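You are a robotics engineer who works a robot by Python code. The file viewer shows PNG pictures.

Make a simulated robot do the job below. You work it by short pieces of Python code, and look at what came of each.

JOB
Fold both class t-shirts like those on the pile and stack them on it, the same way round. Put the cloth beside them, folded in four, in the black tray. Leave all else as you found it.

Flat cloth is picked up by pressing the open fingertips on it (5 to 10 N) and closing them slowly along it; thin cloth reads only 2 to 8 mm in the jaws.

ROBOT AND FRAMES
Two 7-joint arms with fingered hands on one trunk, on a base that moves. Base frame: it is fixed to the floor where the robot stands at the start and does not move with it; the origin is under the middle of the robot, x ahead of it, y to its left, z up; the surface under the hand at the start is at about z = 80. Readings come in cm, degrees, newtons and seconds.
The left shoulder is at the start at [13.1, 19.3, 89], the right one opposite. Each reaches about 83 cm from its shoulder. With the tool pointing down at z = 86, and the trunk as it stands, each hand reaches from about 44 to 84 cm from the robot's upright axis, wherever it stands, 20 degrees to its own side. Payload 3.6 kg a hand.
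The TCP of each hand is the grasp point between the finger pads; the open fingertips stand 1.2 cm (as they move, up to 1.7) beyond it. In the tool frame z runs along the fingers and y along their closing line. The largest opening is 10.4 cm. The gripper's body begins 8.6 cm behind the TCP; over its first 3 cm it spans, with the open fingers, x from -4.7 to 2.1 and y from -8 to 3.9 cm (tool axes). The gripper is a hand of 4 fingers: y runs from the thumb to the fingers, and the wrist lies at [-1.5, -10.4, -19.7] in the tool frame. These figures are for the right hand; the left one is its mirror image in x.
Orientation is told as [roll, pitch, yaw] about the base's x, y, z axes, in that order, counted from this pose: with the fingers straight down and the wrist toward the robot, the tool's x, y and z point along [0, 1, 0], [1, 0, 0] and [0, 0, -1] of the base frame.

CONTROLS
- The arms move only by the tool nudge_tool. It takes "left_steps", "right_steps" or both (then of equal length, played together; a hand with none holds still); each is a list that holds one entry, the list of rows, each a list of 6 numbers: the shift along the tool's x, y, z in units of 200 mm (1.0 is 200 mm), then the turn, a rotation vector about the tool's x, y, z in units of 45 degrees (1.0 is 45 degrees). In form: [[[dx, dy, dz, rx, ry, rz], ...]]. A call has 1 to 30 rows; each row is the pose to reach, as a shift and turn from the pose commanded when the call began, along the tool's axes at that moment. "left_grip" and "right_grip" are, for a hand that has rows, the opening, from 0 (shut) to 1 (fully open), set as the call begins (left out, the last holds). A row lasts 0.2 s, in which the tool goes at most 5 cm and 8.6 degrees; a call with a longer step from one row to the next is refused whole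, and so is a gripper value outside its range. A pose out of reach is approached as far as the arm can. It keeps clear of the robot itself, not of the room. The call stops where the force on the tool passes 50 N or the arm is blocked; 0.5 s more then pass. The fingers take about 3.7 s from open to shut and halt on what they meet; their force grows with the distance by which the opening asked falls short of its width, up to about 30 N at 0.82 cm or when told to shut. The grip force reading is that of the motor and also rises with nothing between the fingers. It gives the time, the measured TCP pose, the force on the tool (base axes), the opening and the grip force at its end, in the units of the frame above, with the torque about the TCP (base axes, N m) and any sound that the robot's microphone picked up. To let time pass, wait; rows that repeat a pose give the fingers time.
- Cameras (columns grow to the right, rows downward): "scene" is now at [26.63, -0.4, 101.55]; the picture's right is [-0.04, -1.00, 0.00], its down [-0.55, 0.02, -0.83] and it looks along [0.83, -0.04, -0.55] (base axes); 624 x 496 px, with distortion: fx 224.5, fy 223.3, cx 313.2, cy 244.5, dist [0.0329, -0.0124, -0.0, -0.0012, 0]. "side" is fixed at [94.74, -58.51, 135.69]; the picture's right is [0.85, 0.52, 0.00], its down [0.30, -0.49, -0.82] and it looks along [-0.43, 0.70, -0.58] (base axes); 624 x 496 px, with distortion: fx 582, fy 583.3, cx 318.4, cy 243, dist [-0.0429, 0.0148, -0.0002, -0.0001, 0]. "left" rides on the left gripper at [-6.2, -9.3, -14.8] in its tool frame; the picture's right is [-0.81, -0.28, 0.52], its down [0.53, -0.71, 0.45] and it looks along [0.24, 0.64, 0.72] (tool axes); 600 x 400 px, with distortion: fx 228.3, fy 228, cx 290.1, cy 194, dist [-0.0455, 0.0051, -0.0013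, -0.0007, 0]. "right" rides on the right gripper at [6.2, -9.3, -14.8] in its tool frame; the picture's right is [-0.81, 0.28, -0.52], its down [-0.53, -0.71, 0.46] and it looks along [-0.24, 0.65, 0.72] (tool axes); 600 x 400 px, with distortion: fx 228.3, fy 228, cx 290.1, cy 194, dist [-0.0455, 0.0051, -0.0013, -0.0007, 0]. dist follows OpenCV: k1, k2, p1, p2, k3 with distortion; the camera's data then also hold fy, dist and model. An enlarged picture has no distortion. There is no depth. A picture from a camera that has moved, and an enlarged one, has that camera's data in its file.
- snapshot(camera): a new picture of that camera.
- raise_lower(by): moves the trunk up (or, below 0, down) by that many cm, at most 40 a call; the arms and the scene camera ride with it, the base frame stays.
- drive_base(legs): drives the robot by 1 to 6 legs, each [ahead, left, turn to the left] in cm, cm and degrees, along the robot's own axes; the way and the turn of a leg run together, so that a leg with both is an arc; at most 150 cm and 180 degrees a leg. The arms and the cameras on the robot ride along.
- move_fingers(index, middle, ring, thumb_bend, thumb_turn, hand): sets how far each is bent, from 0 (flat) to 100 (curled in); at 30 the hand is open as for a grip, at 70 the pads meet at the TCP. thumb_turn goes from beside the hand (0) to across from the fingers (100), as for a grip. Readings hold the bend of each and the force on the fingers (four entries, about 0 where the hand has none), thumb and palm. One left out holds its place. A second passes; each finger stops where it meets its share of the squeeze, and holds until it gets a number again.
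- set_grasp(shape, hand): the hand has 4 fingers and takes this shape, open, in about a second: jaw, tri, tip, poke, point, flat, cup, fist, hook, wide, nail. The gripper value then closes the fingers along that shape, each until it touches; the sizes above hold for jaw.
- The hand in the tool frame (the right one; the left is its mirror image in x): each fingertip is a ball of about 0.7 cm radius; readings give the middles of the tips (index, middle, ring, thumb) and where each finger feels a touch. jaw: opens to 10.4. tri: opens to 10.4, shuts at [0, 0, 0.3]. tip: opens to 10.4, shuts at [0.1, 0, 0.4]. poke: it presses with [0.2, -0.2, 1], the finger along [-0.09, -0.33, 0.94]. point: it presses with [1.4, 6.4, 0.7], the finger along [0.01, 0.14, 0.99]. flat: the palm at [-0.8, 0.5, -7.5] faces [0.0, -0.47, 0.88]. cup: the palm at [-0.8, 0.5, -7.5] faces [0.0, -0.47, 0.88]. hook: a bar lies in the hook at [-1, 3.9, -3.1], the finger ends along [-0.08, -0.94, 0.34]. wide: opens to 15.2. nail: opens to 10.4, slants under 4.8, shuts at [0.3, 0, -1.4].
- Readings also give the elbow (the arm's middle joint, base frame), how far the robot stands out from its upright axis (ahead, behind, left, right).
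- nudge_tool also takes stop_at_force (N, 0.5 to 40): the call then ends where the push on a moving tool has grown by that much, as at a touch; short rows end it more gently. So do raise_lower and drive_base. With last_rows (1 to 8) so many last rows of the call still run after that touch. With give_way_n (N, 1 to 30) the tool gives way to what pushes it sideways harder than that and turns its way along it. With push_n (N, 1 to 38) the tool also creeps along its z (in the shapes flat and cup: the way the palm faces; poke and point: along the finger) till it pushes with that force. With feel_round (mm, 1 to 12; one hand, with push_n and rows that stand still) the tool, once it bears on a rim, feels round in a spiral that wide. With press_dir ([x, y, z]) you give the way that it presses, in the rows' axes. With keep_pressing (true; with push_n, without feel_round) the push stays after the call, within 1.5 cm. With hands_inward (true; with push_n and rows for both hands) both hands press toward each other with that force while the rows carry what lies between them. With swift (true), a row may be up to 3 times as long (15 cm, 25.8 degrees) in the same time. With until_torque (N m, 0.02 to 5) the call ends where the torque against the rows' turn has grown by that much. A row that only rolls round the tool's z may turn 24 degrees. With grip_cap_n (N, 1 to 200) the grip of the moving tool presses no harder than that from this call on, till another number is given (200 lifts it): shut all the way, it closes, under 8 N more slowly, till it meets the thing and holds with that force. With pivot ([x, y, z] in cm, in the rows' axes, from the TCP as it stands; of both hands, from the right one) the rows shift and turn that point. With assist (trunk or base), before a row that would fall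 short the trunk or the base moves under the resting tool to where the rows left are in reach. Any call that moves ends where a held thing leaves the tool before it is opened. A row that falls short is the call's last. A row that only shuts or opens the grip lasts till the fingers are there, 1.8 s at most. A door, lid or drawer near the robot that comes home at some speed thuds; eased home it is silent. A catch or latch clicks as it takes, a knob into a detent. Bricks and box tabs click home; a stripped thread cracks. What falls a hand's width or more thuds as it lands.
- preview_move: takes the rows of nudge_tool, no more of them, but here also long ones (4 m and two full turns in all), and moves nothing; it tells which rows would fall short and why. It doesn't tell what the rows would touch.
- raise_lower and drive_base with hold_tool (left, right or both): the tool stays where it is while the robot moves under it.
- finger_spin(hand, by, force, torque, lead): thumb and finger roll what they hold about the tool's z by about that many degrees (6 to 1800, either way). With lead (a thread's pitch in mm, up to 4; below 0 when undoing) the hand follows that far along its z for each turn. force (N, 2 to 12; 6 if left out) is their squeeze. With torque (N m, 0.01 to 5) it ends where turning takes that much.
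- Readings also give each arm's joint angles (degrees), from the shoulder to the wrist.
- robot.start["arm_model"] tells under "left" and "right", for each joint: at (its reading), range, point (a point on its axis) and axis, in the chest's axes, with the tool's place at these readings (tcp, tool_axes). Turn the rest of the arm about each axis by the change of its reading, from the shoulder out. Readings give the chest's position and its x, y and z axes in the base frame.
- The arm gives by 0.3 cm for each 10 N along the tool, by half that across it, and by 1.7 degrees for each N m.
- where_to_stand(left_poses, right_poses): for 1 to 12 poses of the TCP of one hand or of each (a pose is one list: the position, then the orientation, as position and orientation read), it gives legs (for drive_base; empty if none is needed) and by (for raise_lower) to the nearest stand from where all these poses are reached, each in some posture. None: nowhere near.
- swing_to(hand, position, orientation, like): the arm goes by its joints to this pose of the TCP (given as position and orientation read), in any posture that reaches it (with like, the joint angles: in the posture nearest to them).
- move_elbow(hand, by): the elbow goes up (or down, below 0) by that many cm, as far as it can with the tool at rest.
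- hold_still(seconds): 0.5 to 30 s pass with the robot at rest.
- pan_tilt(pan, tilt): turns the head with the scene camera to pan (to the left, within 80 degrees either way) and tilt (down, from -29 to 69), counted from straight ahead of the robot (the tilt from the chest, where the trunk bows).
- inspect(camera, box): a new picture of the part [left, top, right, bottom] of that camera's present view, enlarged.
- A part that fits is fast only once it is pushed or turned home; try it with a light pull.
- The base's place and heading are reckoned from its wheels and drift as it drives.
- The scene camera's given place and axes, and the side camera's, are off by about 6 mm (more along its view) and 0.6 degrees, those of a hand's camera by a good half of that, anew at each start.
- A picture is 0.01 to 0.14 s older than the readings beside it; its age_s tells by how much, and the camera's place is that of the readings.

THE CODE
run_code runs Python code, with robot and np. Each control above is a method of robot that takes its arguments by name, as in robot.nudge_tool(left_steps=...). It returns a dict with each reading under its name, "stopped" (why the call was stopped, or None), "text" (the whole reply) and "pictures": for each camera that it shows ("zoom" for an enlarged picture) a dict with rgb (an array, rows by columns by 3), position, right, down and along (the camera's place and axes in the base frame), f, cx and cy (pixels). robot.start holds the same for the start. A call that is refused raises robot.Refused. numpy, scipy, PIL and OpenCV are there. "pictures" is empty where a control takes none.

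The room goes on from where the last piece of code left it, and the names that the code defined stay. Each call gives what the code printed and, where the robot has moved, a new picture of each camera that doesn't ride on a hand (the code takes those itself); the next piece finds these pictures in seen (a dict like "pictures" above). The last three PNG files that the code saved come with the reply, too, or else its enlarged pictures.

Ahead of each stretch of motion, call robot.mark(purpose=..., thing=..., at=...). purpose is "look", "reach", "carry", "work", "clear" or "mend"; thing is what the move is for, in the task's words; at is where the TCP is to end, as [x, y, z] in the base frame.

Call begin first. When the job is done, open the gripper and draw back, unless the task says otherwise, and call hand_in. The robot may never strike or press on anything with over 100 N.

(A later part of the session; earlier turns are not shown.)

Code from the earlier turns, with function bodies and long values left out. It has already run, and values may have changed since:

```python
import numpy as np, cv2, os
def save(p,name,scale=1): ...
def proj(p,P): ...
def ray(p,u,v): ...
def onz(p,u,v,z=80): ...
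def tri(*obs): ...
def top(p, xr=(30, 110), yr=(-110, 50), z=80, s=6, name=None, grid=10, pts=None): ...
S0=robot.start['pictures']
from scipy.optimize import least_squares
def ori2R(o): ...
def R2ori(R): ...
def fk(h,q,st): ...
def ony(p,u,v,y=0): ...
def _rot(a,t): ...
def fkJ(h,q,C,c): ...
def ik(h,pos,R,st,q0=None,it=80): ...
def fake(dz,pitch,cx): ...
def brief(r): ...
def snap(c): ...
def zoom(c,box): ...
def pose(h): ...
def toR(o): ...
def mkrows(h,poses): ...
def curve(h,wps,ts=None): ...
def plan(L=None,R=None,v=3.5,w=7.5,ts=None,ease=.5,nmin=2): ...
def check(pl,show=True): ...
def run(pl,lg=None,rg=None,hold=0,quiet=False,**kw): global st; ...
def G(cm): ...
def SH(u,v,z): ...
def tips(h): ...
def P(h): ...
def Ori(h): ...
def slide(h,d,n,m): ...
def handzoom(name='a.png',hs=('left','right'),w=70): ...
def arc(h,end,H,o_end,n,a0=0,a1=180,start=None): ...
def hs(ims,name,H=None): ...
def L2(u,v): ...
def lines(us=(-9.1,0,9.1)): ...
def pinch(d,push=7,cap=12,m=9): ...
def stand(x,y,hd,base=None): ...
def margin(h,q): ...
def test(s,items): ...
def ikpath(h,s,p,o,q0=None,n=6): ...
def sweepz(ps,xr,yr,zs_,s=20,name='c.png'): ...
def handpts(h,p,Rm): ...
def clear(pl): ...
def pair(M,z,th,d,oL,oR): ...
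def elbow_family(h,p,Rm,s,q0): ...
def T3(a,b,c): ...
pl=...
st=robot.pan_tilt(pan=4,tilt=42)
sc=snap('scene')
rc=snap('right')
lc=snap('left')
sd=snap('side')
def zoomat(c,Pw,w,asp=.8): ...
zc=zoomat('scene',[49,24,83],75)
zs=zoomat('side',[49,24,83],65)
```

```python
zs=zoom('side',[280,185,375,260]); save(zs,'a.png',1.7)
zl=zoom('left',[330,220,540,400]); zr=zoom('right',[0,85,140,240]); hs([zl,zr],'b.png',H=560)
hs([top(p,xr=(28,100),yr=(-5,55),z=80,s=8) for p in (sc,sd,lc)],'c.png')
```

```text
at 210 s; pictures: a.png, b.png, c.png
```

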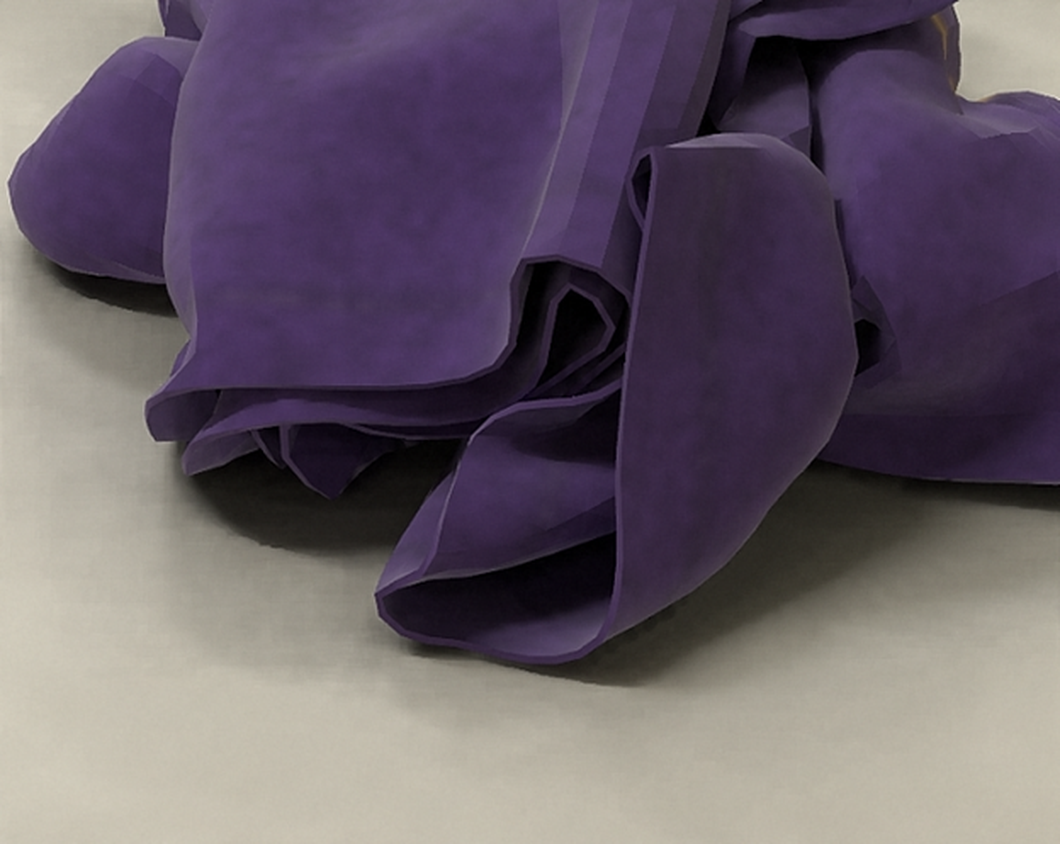

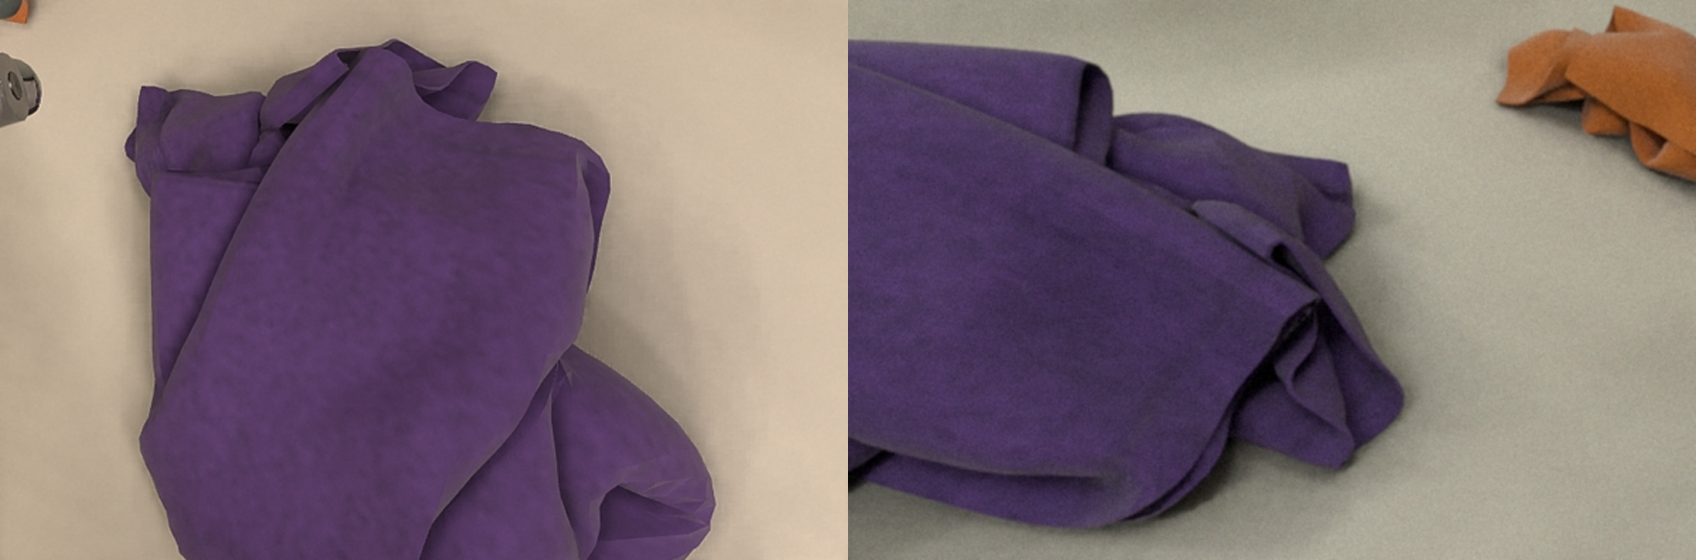

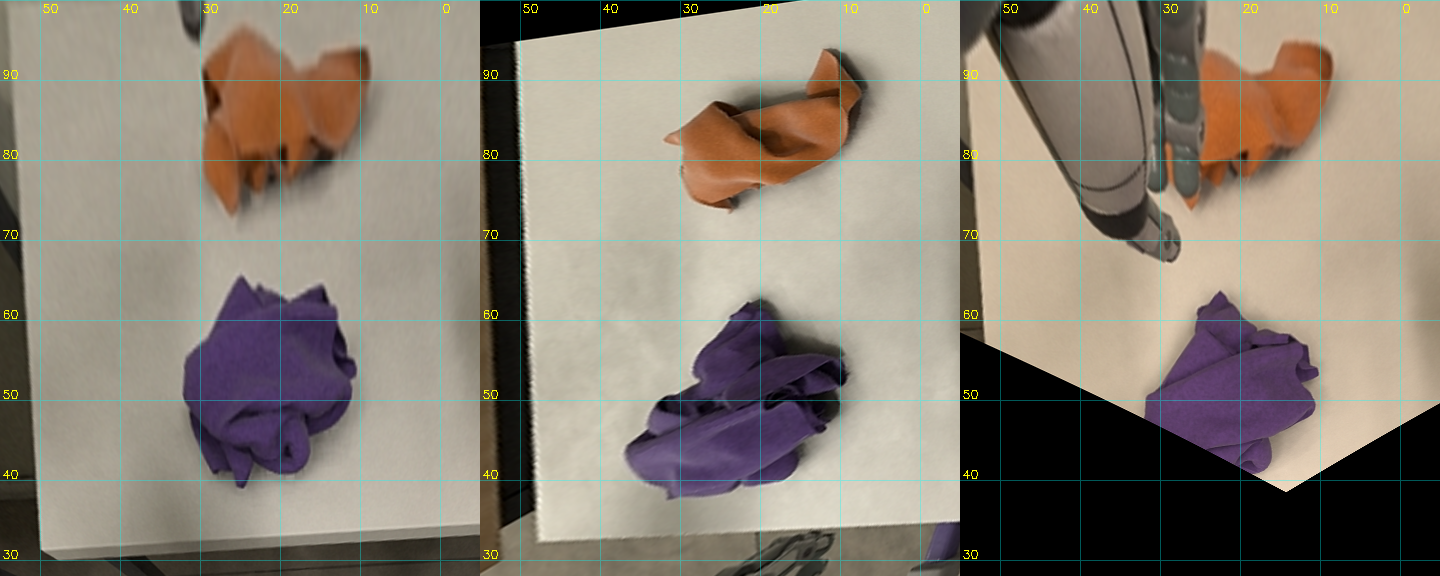

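```python
k=560/396
print('tip',tri((zl,497/k,72/k),(zr,(1345-848)/k,467/k),(zc,910/1.6,420/1.6)))
print('loop',tri((zr,(1403-848)/k,398/k),(zc,872/1.6,370/1.6)))
print('top B',tri((zr,(1275-848)/k,243/k),(zc,787/1.6,236/1.6),(zl,340/k,50/k)))
print('U',tri((zr,(1315-848)/k,295/k),(zc,833/1.6,275/1.6)))
print('collar',tri((zr,(1347-848)/k,163/k),(zl,141/k,88/k),(zc,593/1.6,219/1.6)))
SIDE0={k_:v for k_,v in S0['side'].items() if k_!='rgb'}
side_corr=[0,0,0]
def fixside(p,c=None):
    dx,dy,dt=side_corr if c is None else c; Rz=_rot(np.array([0,0,1.]),np.radians(dt)); q=dict(p); c0=np.array([60,0,0.])
    q['position']=Rz@(p['position']-c0)+c0+[dx,dy,0]
    for a in ('right','down','along'): q[a]=Rz@p[a]
    return q
# pairs: world point (robot frame) , side pixel (raw side picture)
print(onz(sc,143,306),onz(sd,330,133),onz(sc,600,325),onz(sd,0,392))
ov=sd['rgb'].copy()
for h in ('left','right'):
    for t_ in tips(h): u,v=proj(sd,t_); cv2.circle(ov,(int(round(u)),int(round(v))),2,(255,255,0),-1)
save(ov[60:230,170:420],'a.png',4)
```

```text
tip (array([52.37, 10.54, 80.68]), [0.37, 0.29, 0.08])
loop (array([55.16, 11.82, 80.65]), [0.22, 0.22])
top B (array([53.72, 15.37, 86.9 ]), [0.4, 0.15, 0.52])
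U (array([53.32, 13.84, 85.72]), [0.11, 0.11])
collar (array([61.68, 22.36, 81.92]), [0.25, 0.38, 0.24])
[31.13785712 49.47891364 80.        ] [32.73467089 47.26348287 80.        ] [ 36.27515593 -23.965446    80.        ] [ 36.52953755 -38.79823872  80.        ]
at 210 s; pictures: a.png
```

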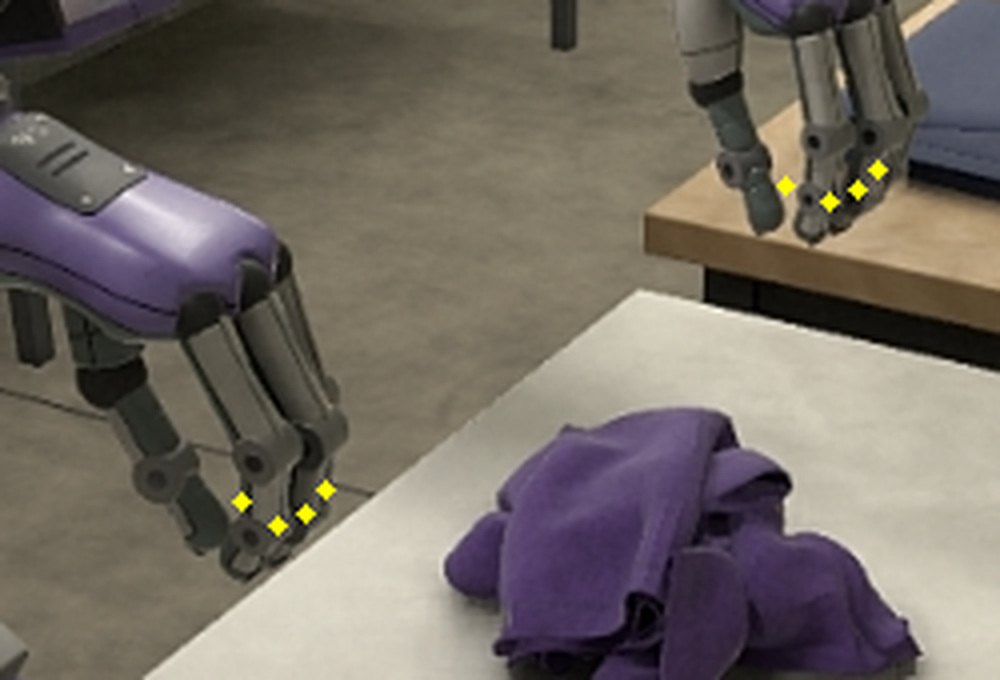

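```python
def fitside(pairs):
    def res(c):
        q=fixside(SIDE0,c); return np.concatenate([(proj(q,X)-uv)*w for X,uv,w in pairs]+[[c[2]*1.0]])
    s_=least_squares(res,[0,0,0.]); print('side corr',s_.x.round(2),s_.fun.round(1)); return list(s_.x)
f=lambda u,v:np.array([u/4+170,v/4+60])
side_corr=fitside([(tips('right')[3],f(205,538),1),(tips('left')[3],f(765,218),1),(tips('left')[0],f(812,226),1),(np.array([52.37,10.54,80.68]),np.array([314.5,238]),1),(np.array([31.5,49.5,80]),np.array([330,133]),.5)])
_snap=snap; _zoom=zoom
def snap(c):
    p=robot.snapshot(camera=c)['pictures'][c]; return fixside(p) if c=='side' else p
def zoom(c,box):
    p=robot.inspect(camera=c,box=[int(b) for b in box])['pictures']['zoom']; return fixside(p) if c=='side' else p
g=np.array([53.9,12.4,82.1])
robot.mark(purpose='reach',thing='purple t-shirt, hem',at=g.tolist())
pl=plan(L=[([50,33,102],[0,-18,-25]),([45,38,104],[0,-22,-35]),([44,39,104],[0,-22,-38])],R=[([53.5,4,92],[14,-4,8]),(g+[0,-1.8,3.5],[20,0,6]),(g,[20,0,6])],v=2.2,ts=[.5,.8,1])
check(pl); clear(pl); run(pl,rg=G(5.5),lg=G(5))
print(tips('right').round(1))
hs([zoomat('side',P('right'),55),zoomat('right',P('right'),90)],'a.png')
```

```text
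side corr [-0.48  2.48  0.37] [-0.3 -0.8  0.7 -2.7  0.5 -1.2 -0.4  3.3 -0.9 -0.2  0.4]
left 19 rows; ik err 0.04 elbow min z 105.1 q [138.  71. -71. 112. 101. -57.   5.]
right 19 rows; ik err 0.05 elbow min z 97.9 q [ 117.   43.  -79.  100. -118.   59. -115.]
every row is in reach
left fingertips at the last pose, as now bent (base frame): [[44.8, 37.7, 104.2], [45.8, 39.0, 104.2], [46.7, 40.3, 104.4], [43.0, 39.8, 103.2]]
right fingertips at the last pose, as now bent (base frame): [[55.1, 13.3, 81.9], [55.4, 11.7, 81.4], [55.6, 10.0, 81.1], [52.4, 12.4, 81.8]]
arm-arm clearance 20.6 (0, 6, 6)
{'clock': 213.8, 'stopped': None, 'robot x, y, heading': [-8.5, 16.77, 2.7], 'chest position': [-0.77, 17.37, 103.02]}
left pos [44.03, 39.02, 103.98] ori [-0.1, -22.1, -37.9] F [0.7, 0.2, -0.3] open 4.8 gf 0.1 ff [0.1, 0.0, 0.0, 0.0, 0.0, 0.0] elb [10.81, 65.9, 105.0]
right pos [53.83, 12.38, 82.1] ori [19.8, 0.3, 6.1] F [0.2, 0.7, 0.5] open 5.46 gf 0.1 ff [0.0, 0.0, 0.1, 0.0, 0.1, 0.0] elb [27.0, -19.8, 97.8]
[[57.1 13.4 81.9]
 [57.2 11.9 81.4]
 [57.5 10.2 81.2]
 [50.2 12.1 81.9]]
at 214 s; pictures: scene, side, a.png
```

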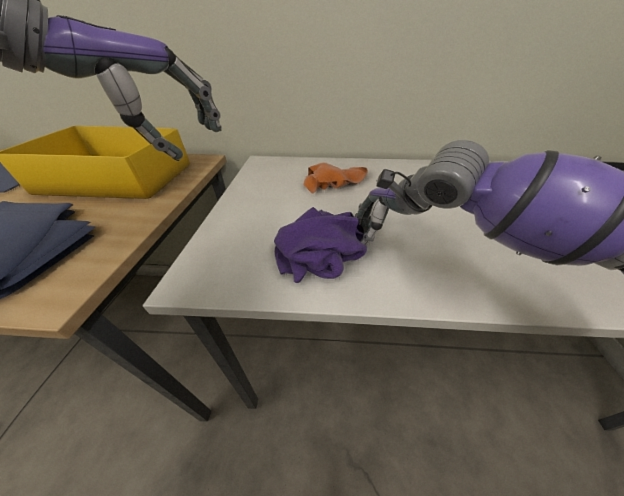

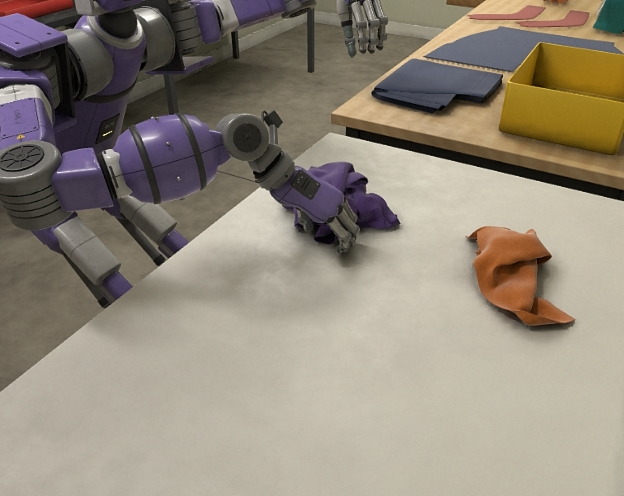

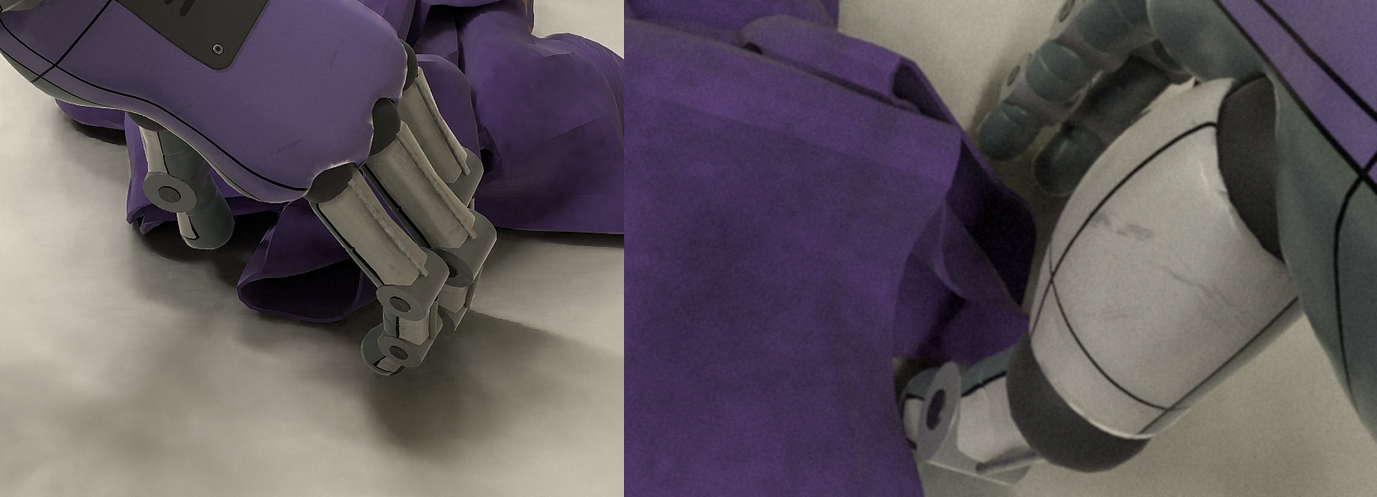

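```python
run(plan(R=[(P('right')+[0,.7,-.1],None)],v=.25),rg=0,hold=8,grip_cap_n=13)
print(st['right_fingertips'])
robot.mark(purpose='work',thing='purple t-shirt, lift to unfold',at=[54,4,134])
pl=plan(R=[([54,12,92],[14,-8,6]),([54,9,112],[5,-32,8]),([54,4,134],[0,-58,10])],v=2.5)
check(pl); clear(pl)
n=len(pl['right']); run({'right':pl['right'][:n//2]})
hs([snap('left'),snap('right')],'a.png')
```

```text
{'clock': 216.8, 'stopped': None, 'robot x, y, heading': [-8.5, 16.77, 2.7], 'chest position': [-0.77, 17.37, 103.02]}
left pos [44.02, 39.01, 103.99] ori [-0.1, -22.1, -37.9] F [0.5, 0.2, -0.2] open 4.8 gf 0.0 ff [0.1, 0.1, 0.0, 0.0, 0.0, 0.0] elb [10.81, 65.9, 105.0]
right pos [53.9, 13.09, 81.99] ori [19.8, 0.2, 6.1] F [0.0, 0.4, 0.6] open 0.0 gf 13.0 ff [0.0, 0.1, 0.0, 0.0, 0.0, 0.0] elb [27.4, -19.3, 97.7]
[[0.28, 0.52, 0.51], [-1.12, 0.4, 0.52], [-2.62, -0.04, 0.03], [-0.19, -0.75, 0.35]]
right 27 rows; ik err 0.05 elbow min z 98.1 q [ 156.   42.  -63.   93. -132.   66. -134.]
every row is in reach
right fingertips at the last pose, as now bent (base frame): [[54.5, 4.2, 134.2], [54.7, 2.9, 134.1], [54.3, 1.2, 134.0], [53.8, 3.6, 133.2]]
arm-arm clearance 21.5 (6, 1, 6)
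{'clock': 219.9, 'stopped': None, 'robot x, y, heading': [-8.5, 16.77, 2.7], 'chest position': [-0.72, 17.38, 102.84]}
left pos [44.02, 39.02, 103.98] ori [-0.1, -22.1, -37.9] F [0.5, 0.5, -0.2] open 4.8 gf 0.1 ff [0.0, 0.1, 0.0, 0.0, 0.0, 0.0] elb [10.8, 65.9, 104.8]
right pos [53.85, 9.8, 107.02] ori [7.5, -26.1, 7.2] F [0.1, 0.2, 0.1] open 0.0 gf 12.5 ff [0.0, 0.1, 0.0, 0.0, 0.0, 0.0] elb [26.1, -20.6, 107.7]
at 220 s; pictures: scene, side, a.png
```

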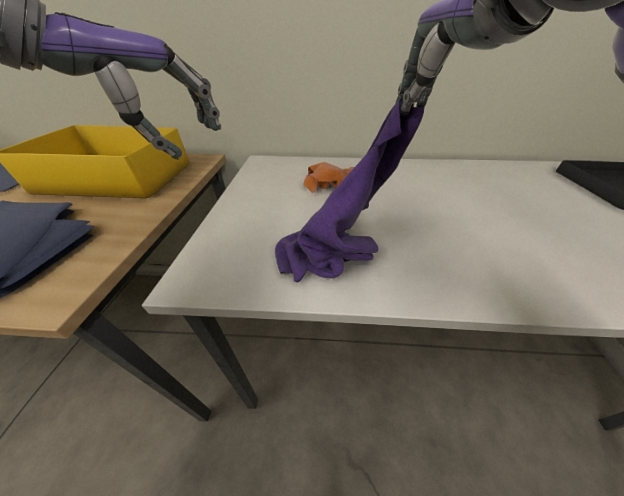

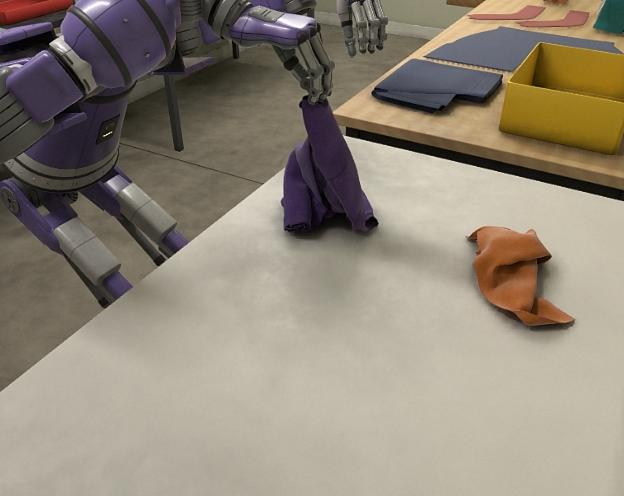

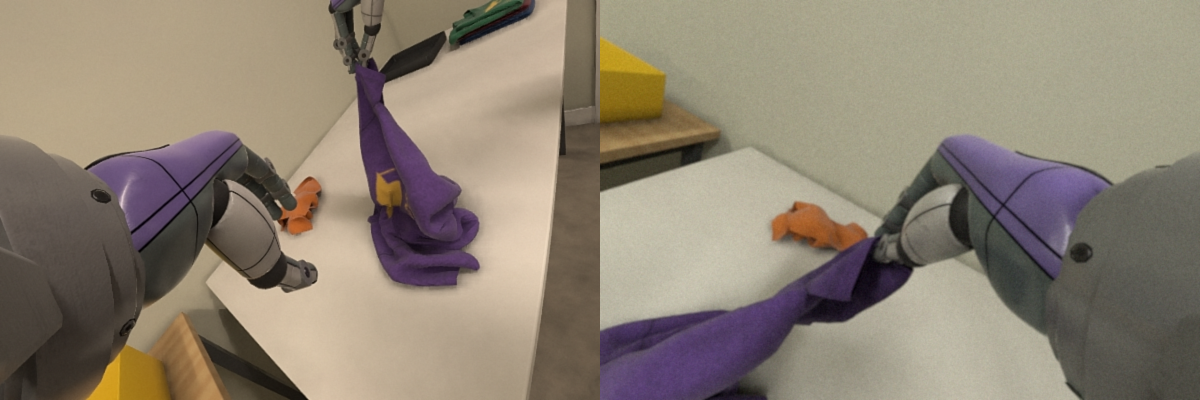

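```python
run({'right':pl['right'][n//2:]})
lc=snap('left'); sc=snap('scene'); sd=snap('side')
hs([lc,snap('right')],'a.png')
hs([zoom('side',[215,0,415,250]),zoom('scene',[280,0,530,280])],'b.png',H=640)
```

```text
{'clock': 224.2, 'stopped': None, 'robot x, y, heading': [-8.5, 16.77, 2.7], 'chest position': [-0.71, 17.38, 102.82]}
left pos [44.02, 39.02, 104.0] ori [-0.1, -22.1, -37.9] F [0.2, 0.7, -0.3] open 4.8 gf 0.0 ff [0.0, 0.0, 0.1, 0.0, 0.0, 0.0] elb [10.9, 65.9, 104.8]
right pos [54.05, 3.89, 133.92] ori [0.5, -58.0, 9.3] F [0.3, -0.5, -0.5] open 0.0 gf 13.6 ff [0.0, 0.1, 0.1, 0.1, 0.0, 0.0] elb [24.1, -19.6, 114.6]
at 225 s; pictures: scene, side, a.png, b.png
```

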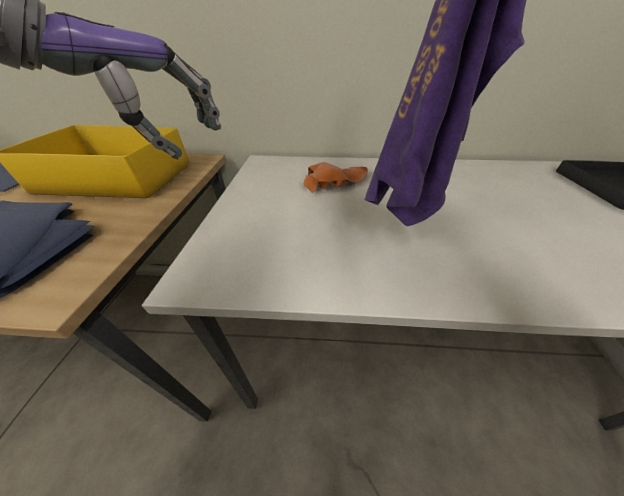

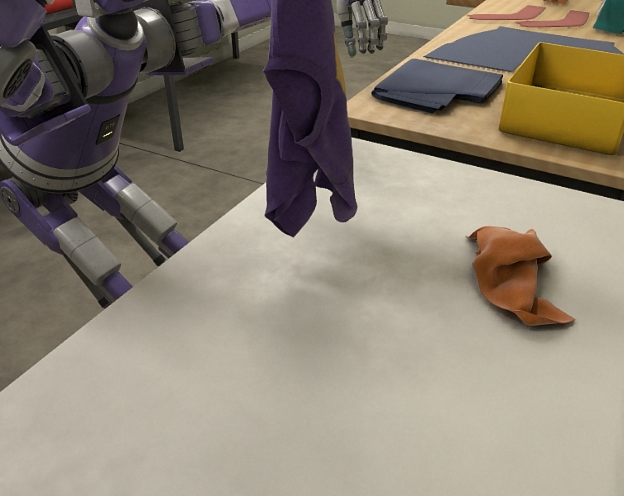

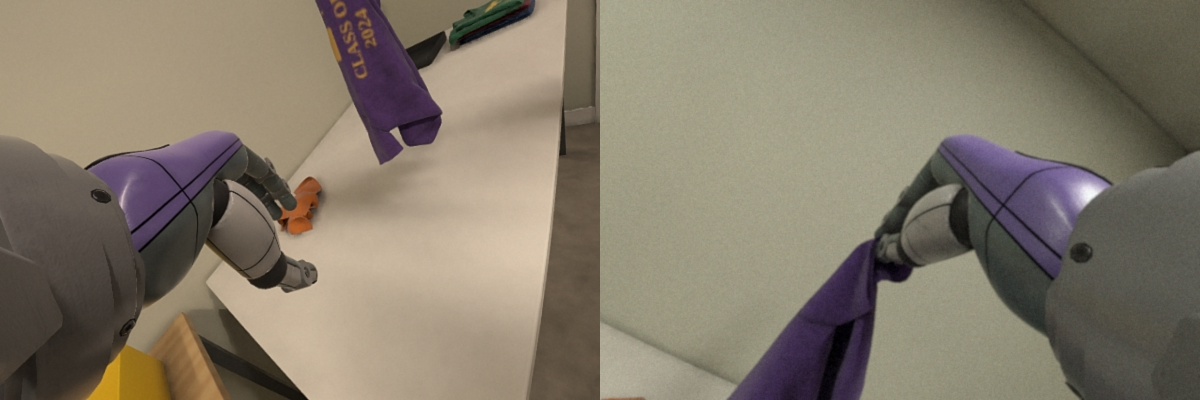

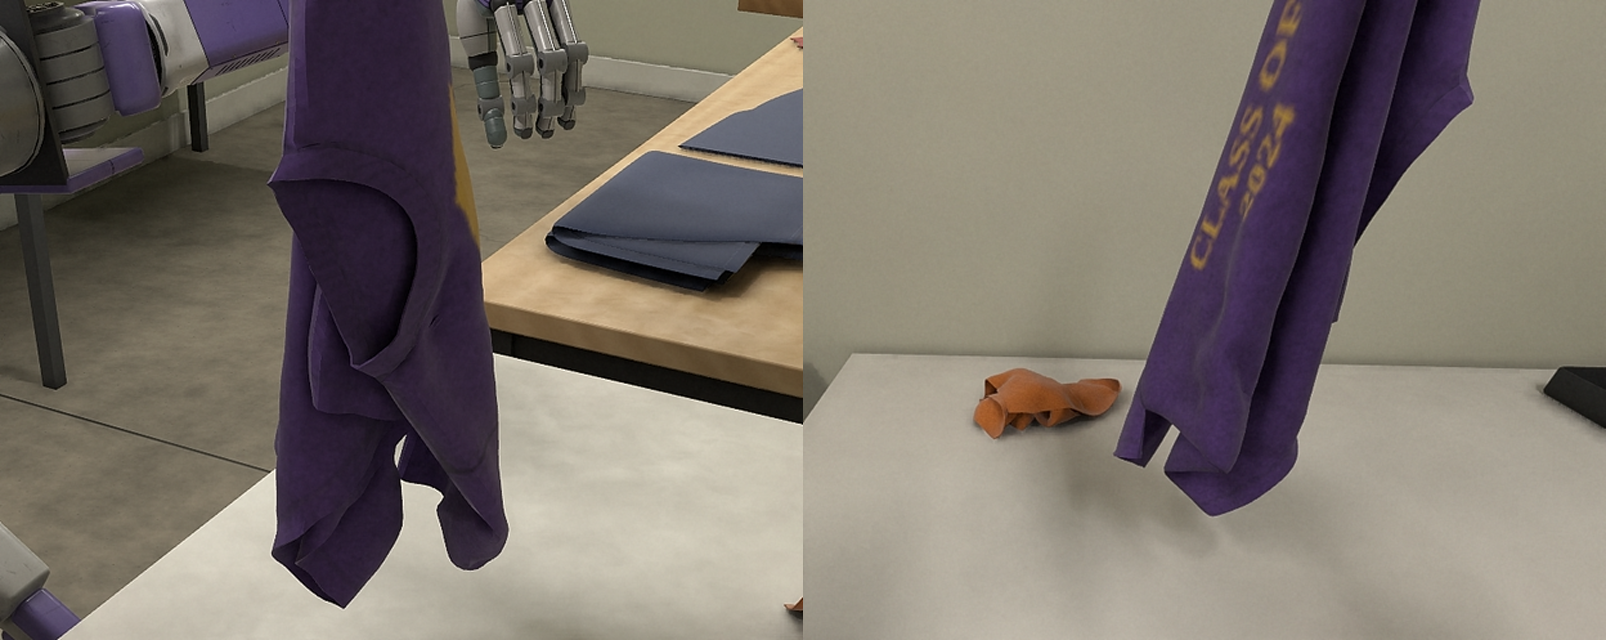

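```python
zl=zoom('left',[345,90,455,175]); zc=zoom('scene',[355,160,455,235]); zs=zoom('side',[280,150,380,235])
hs([zl,zc,zs],'a.png',H=497); print(zl['rgb'].shape,zc['rgb'].shape,zs['rgb'].shape)
save(zoom('right',[120,215,330,400]),'b.png',1.4)
```

```text
(396, 600, 3) (497, 624, 3) (497, 624, 3)
at 226 s; pictures: b.png
```

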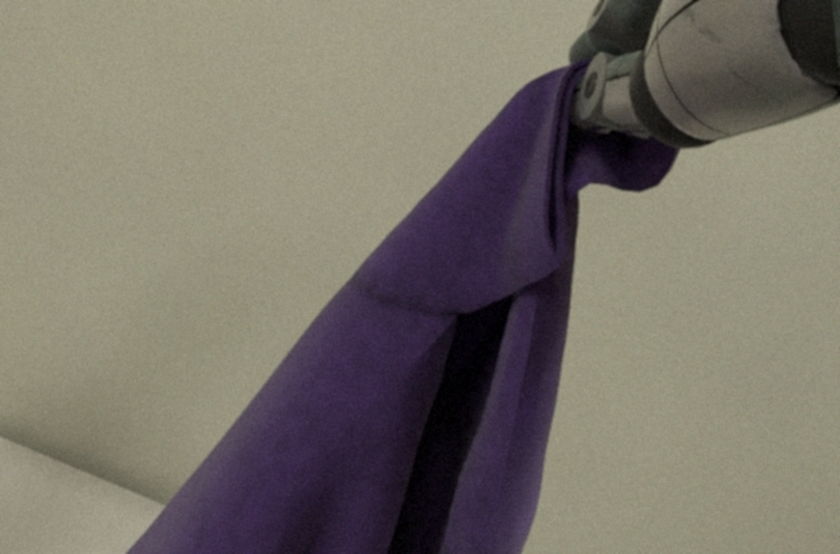

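View /workdir/runs/start0/a.png

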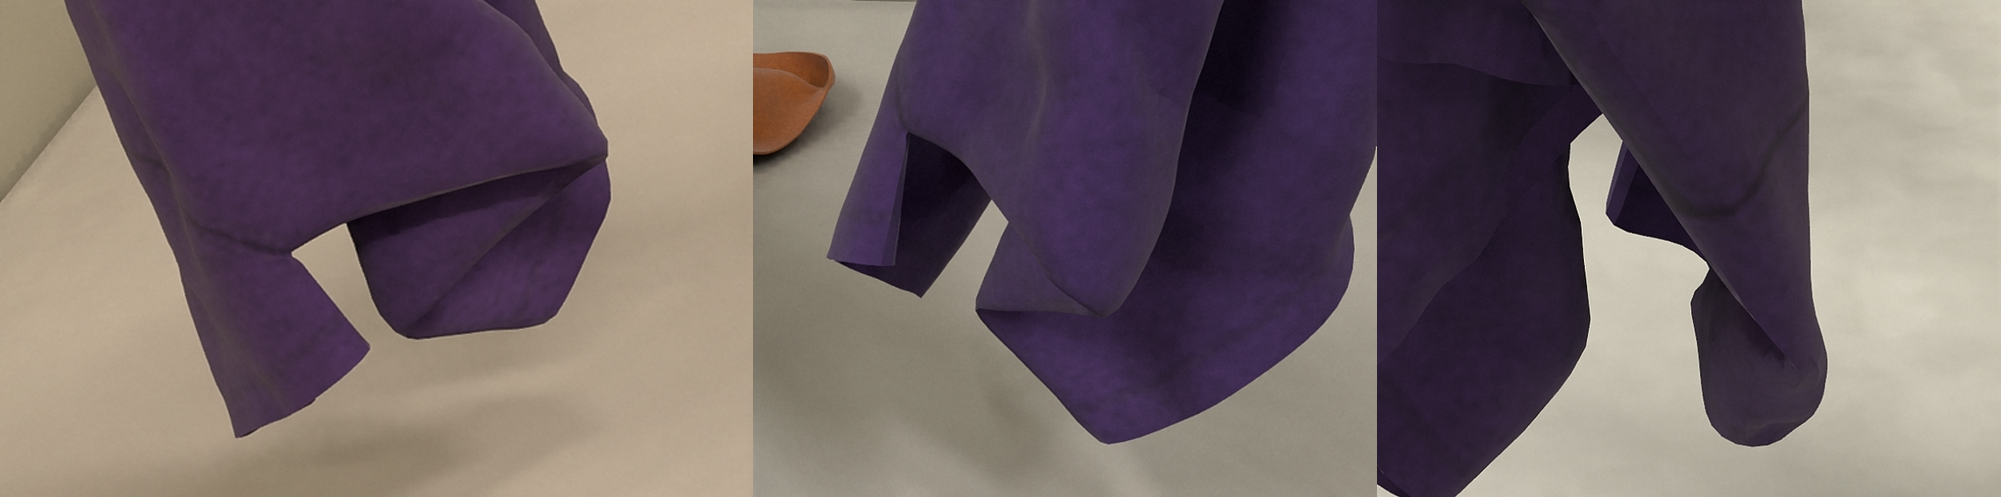

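```python
k=497/396
def T(a=None,b=None,c=None):
    o=[]
    if a: o.append((zl,a[0]/k,a[1]/k))
    if b: o.append((zc,b[0]-753,b[1]))
    if c: o.append((zs,c[0]-1377,c[1]))
    return tri(*o)
print('underarm corner',T((370,347),(895,265)),T((370,347),(895,265),(1612,222)))
print('bend',T((237,437),(828,258)))
print('armpit',T((293,253),(907,132)))
print('top corner',T(None,(920,296),(1750,445)),T(None,(920,296),(1695,300)),T(None,(920,296),(1715,420)), T((237,437),(920,296)),T((237,437),(920,296),(1750,445)))
print('hem corner',T((408,337),(1108,442)),T((547,324),(1108,442)))
for nm,(u,v) in dict(a=(920,296),b=(828,258)).items():
    o,d=ray(zc,u-753,v)
    for x in (56,58,60,62): X=o+d*(x-o[0])/d[0]; print(nm,X.round(1),(proj(zl,X)*k).round(0),(proj(zs,X)+[1377,0]).round(0))
```

```text
underarm corner (array([52.84, 10.6 , 90.4 ]), [0.1, 0.1]) (array([52.67, 10.78, 90.6 ]), [0.07, 0.21, 0.15])
bend (array([58.2 , 11.81, 87.71]), [0.36, 0.36])
armpit (array([53.58, 10.93, 94.49]), [0.16, 0.16])
top corner (array([58.01,  8.75, 86.39]), [0.34, 0.34]) (array([55.  ,  9.93, 88.76]), [0.98, 0.98]) (array([57.  ,  8.86, 86.88]), [0.19, 0.19]) (array([62.32,  7.43, 83.97]), [0.41, 0.41]) (array([58.87,  9.1 , 86.35]), [1.44, 0.97, 0.74])
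hem corner (array([58.4 ,  0.11, 81.67]), [1.41, 1.41]) (array([52.  ,  2.76, 84.79]), [0.09, 0.09])
a [56.   8.9 87.3] [339. 396.] [1679.  398.]
a [58.   8.5 86.1] [307. 416.] [1735.  467.]
a [60.   8.  84.9] [278. 435.] [1791.  536.]
a [62.   7.6 83.7] [251. 452.] [1848.  606.]
b [56.  12.2 88.6] [283. 432.] [1743.  302.]
b [58.  11.9 87.4] [250. 453.] [1801.  365.]
b [60.  11.6 86.3] [220. 472.] [1860.  428.]
b [62.  11.3 85.1] [192. 490.] [1919.  492.]
at 226 s; pictures: none, as the robot has not moved
```

```python
g=np.array([57.2,10.0,89.2]); oL=[-58,0,0]; zt=ori2R(oL)[:,2]
robot.mark(purpose='reach',thing='purple t-shirt, other sleeve',at=g.tolist())
pl=plan(L=[([52,26,98],[-35,-8,-15]),(g-5.5*zt,oL)],v=2.2,w=6)
check(pl); clear(pl); run(pl,lg=G(6.5))
ov=snap('left'); im=ov['rgb'].copy()
for X in (g,[58.2,11.8,87.7],[57,8.8,86.9],[52.8,10.7,90.5]): u,v=proj(ov,X); cv2.circle(im,(int(u),int(v)),2,(255,255,0),-1)
hs([im[100:330,200:480],zoom('scene',[290,140,450,260]),zoom('side',[270,120,420,240])],'a.png',H=450)
```

```text
left 18 rows; ik err 0.04 elbow min z 99.2 q [121.  34. -82.  89.  79. -30.  76.]
every row is in reach
left fingertips at the last pose, as now bent (base frame): [[60.4, 14.0, 92.3], [60.4, 14.9, 90.9], [60.4, 16.0, 89.7], [53.9, 14.4, 91.9]]
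arm-arm clearance 28.9 (10, 6, 6)
{'clock': 229.6, 'stopped': None, 'robot x, y, heading': [-8.5, 16.77, 2.7], 'chest position': [-0.69, 17.36, 102.75]}
left pos [57.17, 14.6, 92.0] ori [-57.8, 0.1, -0.2] F [0.5, 1.1, -0.7] open 6.49 gf 0.0 ff [0.0, 0.0, 0.0, 0.0, 0.0, 0.0] elb [26.7, 52.9, 99.41]
right pos [54.05, 3.88, 133.94] ori [0.5, -58.0, 9.3] F [0.1, -0.5, -0.1] open 0.0 gf 12.8 ff [0.1, 0.0, 0.0, 0.1, 0.1, 0.1] elb [24.1, -19.5, 114.5]
at 230 s; pictures: scene, side, a.png
```

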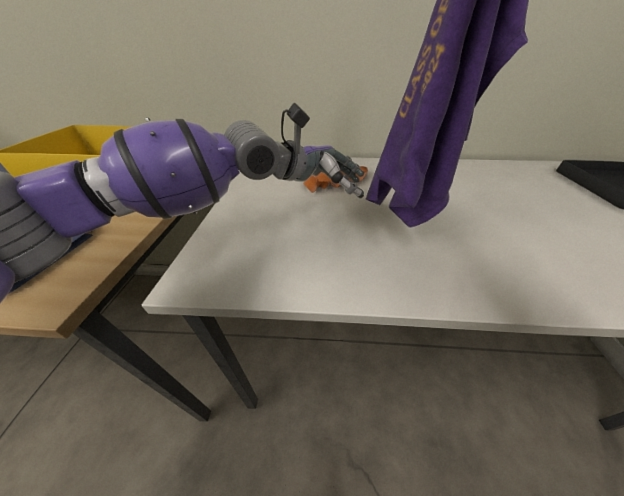

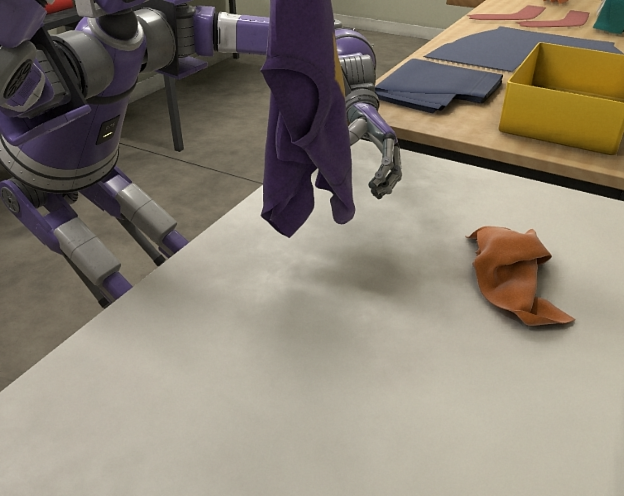

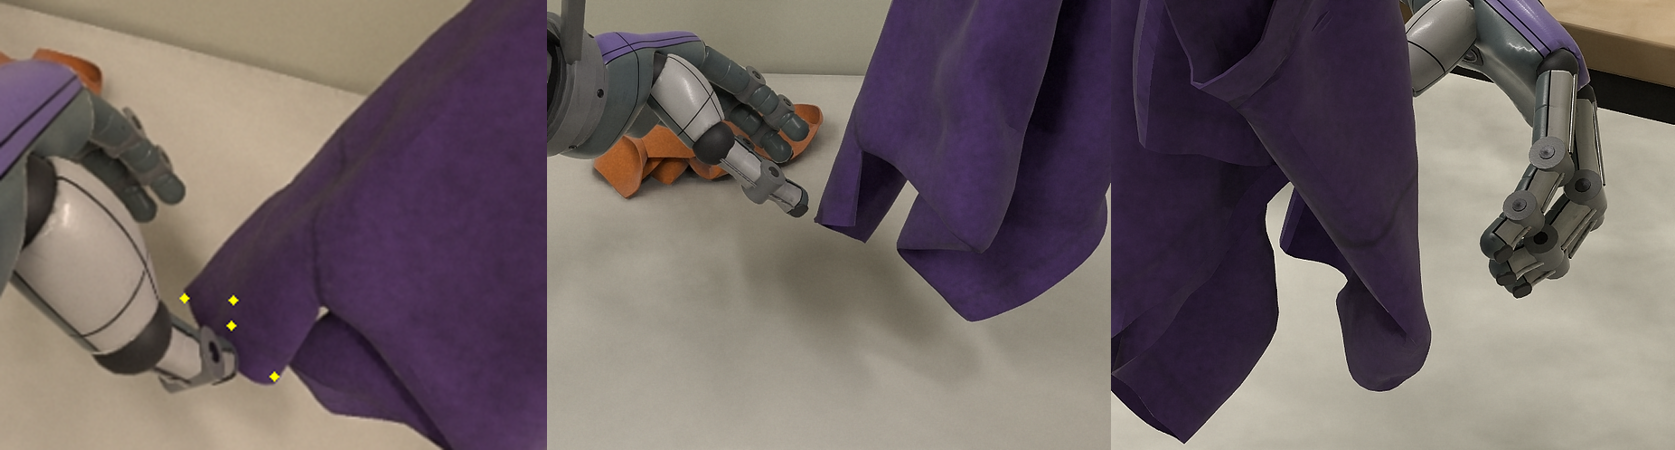

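```python
g=np.array([56.5,9.7,89.1])
run(plan(L=[([56.3,12.5,90],oL),(g,oL)],v=1.0),lg=G(7.5),quiet=True)
run({'left':[pose('left')]*2},lg=0,grip_cap_n=13,hold=3)
print(st['left_fingertips'])
hs([zoomat('left',P('left'),90),zoom('scene',[290,140,450,260]),zoom('side',[270,120,420,240])],'a.png',H=420)
```

```text
{'clock': 235.7, 'stopped': None, 'robot x, y, heading': [-8.5, 16.77, 2.7], 'chest position': [-0.73, 17.37, 102.9]}
left pos [56.49, 9.73, 89.15] ori [-58.2, -0.1, 0.3] F [0.5, 1.2, -0.5] open 0.0 gf 13.0 ff [0.0, 0.0, 0.0, 0.0, 0.0, 0.0] elb [28.1, 50.0, 97.7]
right pos [54.04, 3.89, 133.95] ori [0.5, -58.1, 9.3] F [0.3, -0.6, -0.4] open 0.0 gf 13.3 ff [0.0, 0.0, 0.0, 0.0, 0.0, 0.0] elb [24.1, -19.6, 114.6]
[[-0.84, 0.4, 0.47], [0.97, 0.13, 0.4], [2.8, -0.15, 0.07], [-0.04, -0.9, 0.37]]
at 236 s; pictures: scene, side, a.png
```

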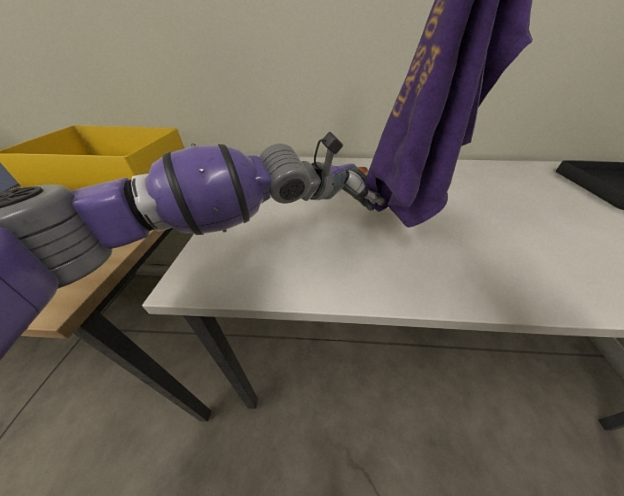

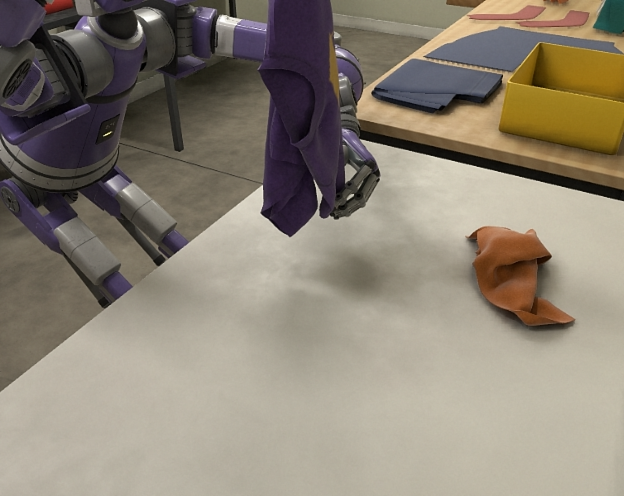

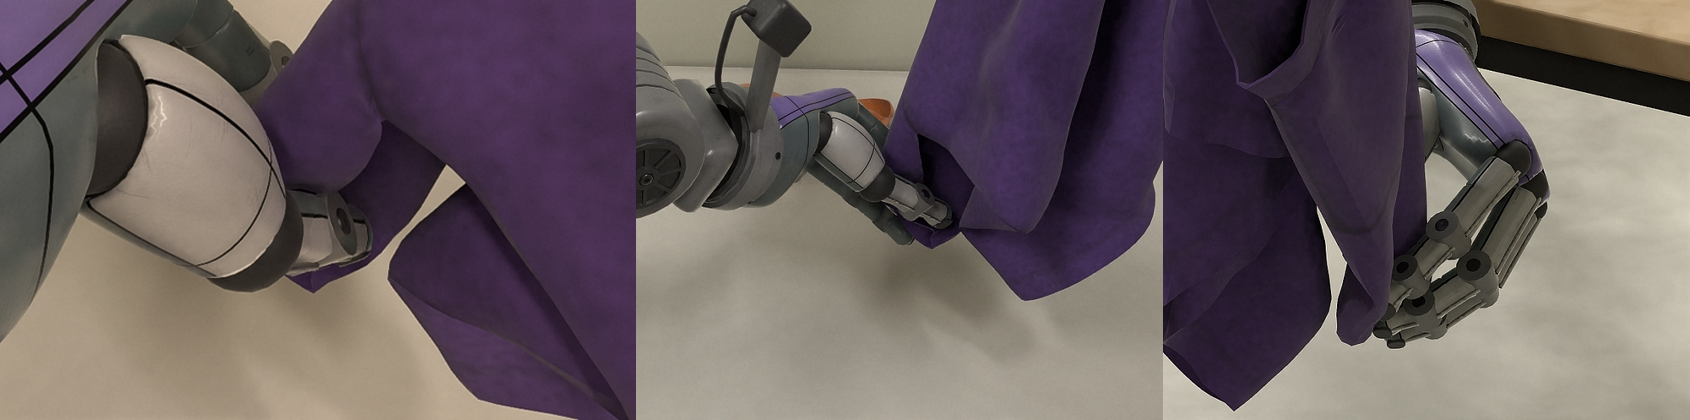

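```python
robot.mark(purpose='work',thing='purple t-shirt, spread it',at=[57,31,122])
WL=[];WR=[]
for f_,a in ((.25,28),(.5,50),(.75,71),(1,90)):
    pr=np.array([54+3*f_,3.9-17.4*f_,134-12*f_**2]); a=np.radians(a)
    pl_=pr+44.3*np.array([0,np.sin(a),-np.cos(a)]); pl_[0]=57.5
    WR.append((pr,[18*f_,-58+20*f_,9])); WL.append((pl_,[-58+36*f_,-36*f_,-8*f_]))
pl=plan(L=WL,R=WR,v=2.2,ts=[.25,.5,.75,1]); check(pl); clear(pl)
print(max(np.linalg.norm(a[0]-b[0]) for a,b in zip(pl['left'],pl['right'])))
run(pl)
hs([snap('left'),snap('right')],'a.png')
```

```text
left 29 rows; ik err 0.05 elbow min z 98.0 q [154.  42. -77.  81.  85. -50.  38.]
right 29 rows; ik err 0.02 elbow min z 108.0 q [ 141.   58.  -52.   73.  -91.   64. -171.]
every row is in reach
left fingertips at the last pose, as now bent (base frame): [[57.8, 29.8, 122.2], [58.2, 31.5, 121.5], [58.5, 33.2, 121.1], [57.0, 30.6, 121.3]]
right fingertips at the last pose, as now bent (base frame): [[57.5, -13.0, 122.0], [57.9, -14.3, 121.6], [57.9, -16.0, 121.4], [56.7, -13.6, 121.2]]
arm-arm clearance 31.2 (0, 6, 6)
45.15571867331326
{'clock': 242.2, 'stopped': None, 'robot x, y, heading': [-8.5, 16.76, 2.7], 'chest position': [-0.76, 17.37, 102.96]}
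left pos [57.61, 30.78, 122.04] ori [-22.0, -35.9, -7.9] F [0.8, 0.0, -1.0] open 0.0 gf 12.8 ff [0.0, 0.1, 0.0, 0.0, 0.0, 0.0] elb [21.1, 56.4, 113.8]
right pos [56.98, -13.54, 122.03] ori [17.9, -38.2, 9.3] F [0.5, 0.2, 0.2] open 0.0 gf 13.0 ff [0.0, 0.0, 0.0, 0.1, 0.0, 0.1] elb [20.3, -26.3, 107.9]
at 242 s; pictures: scene, side, a.png
```

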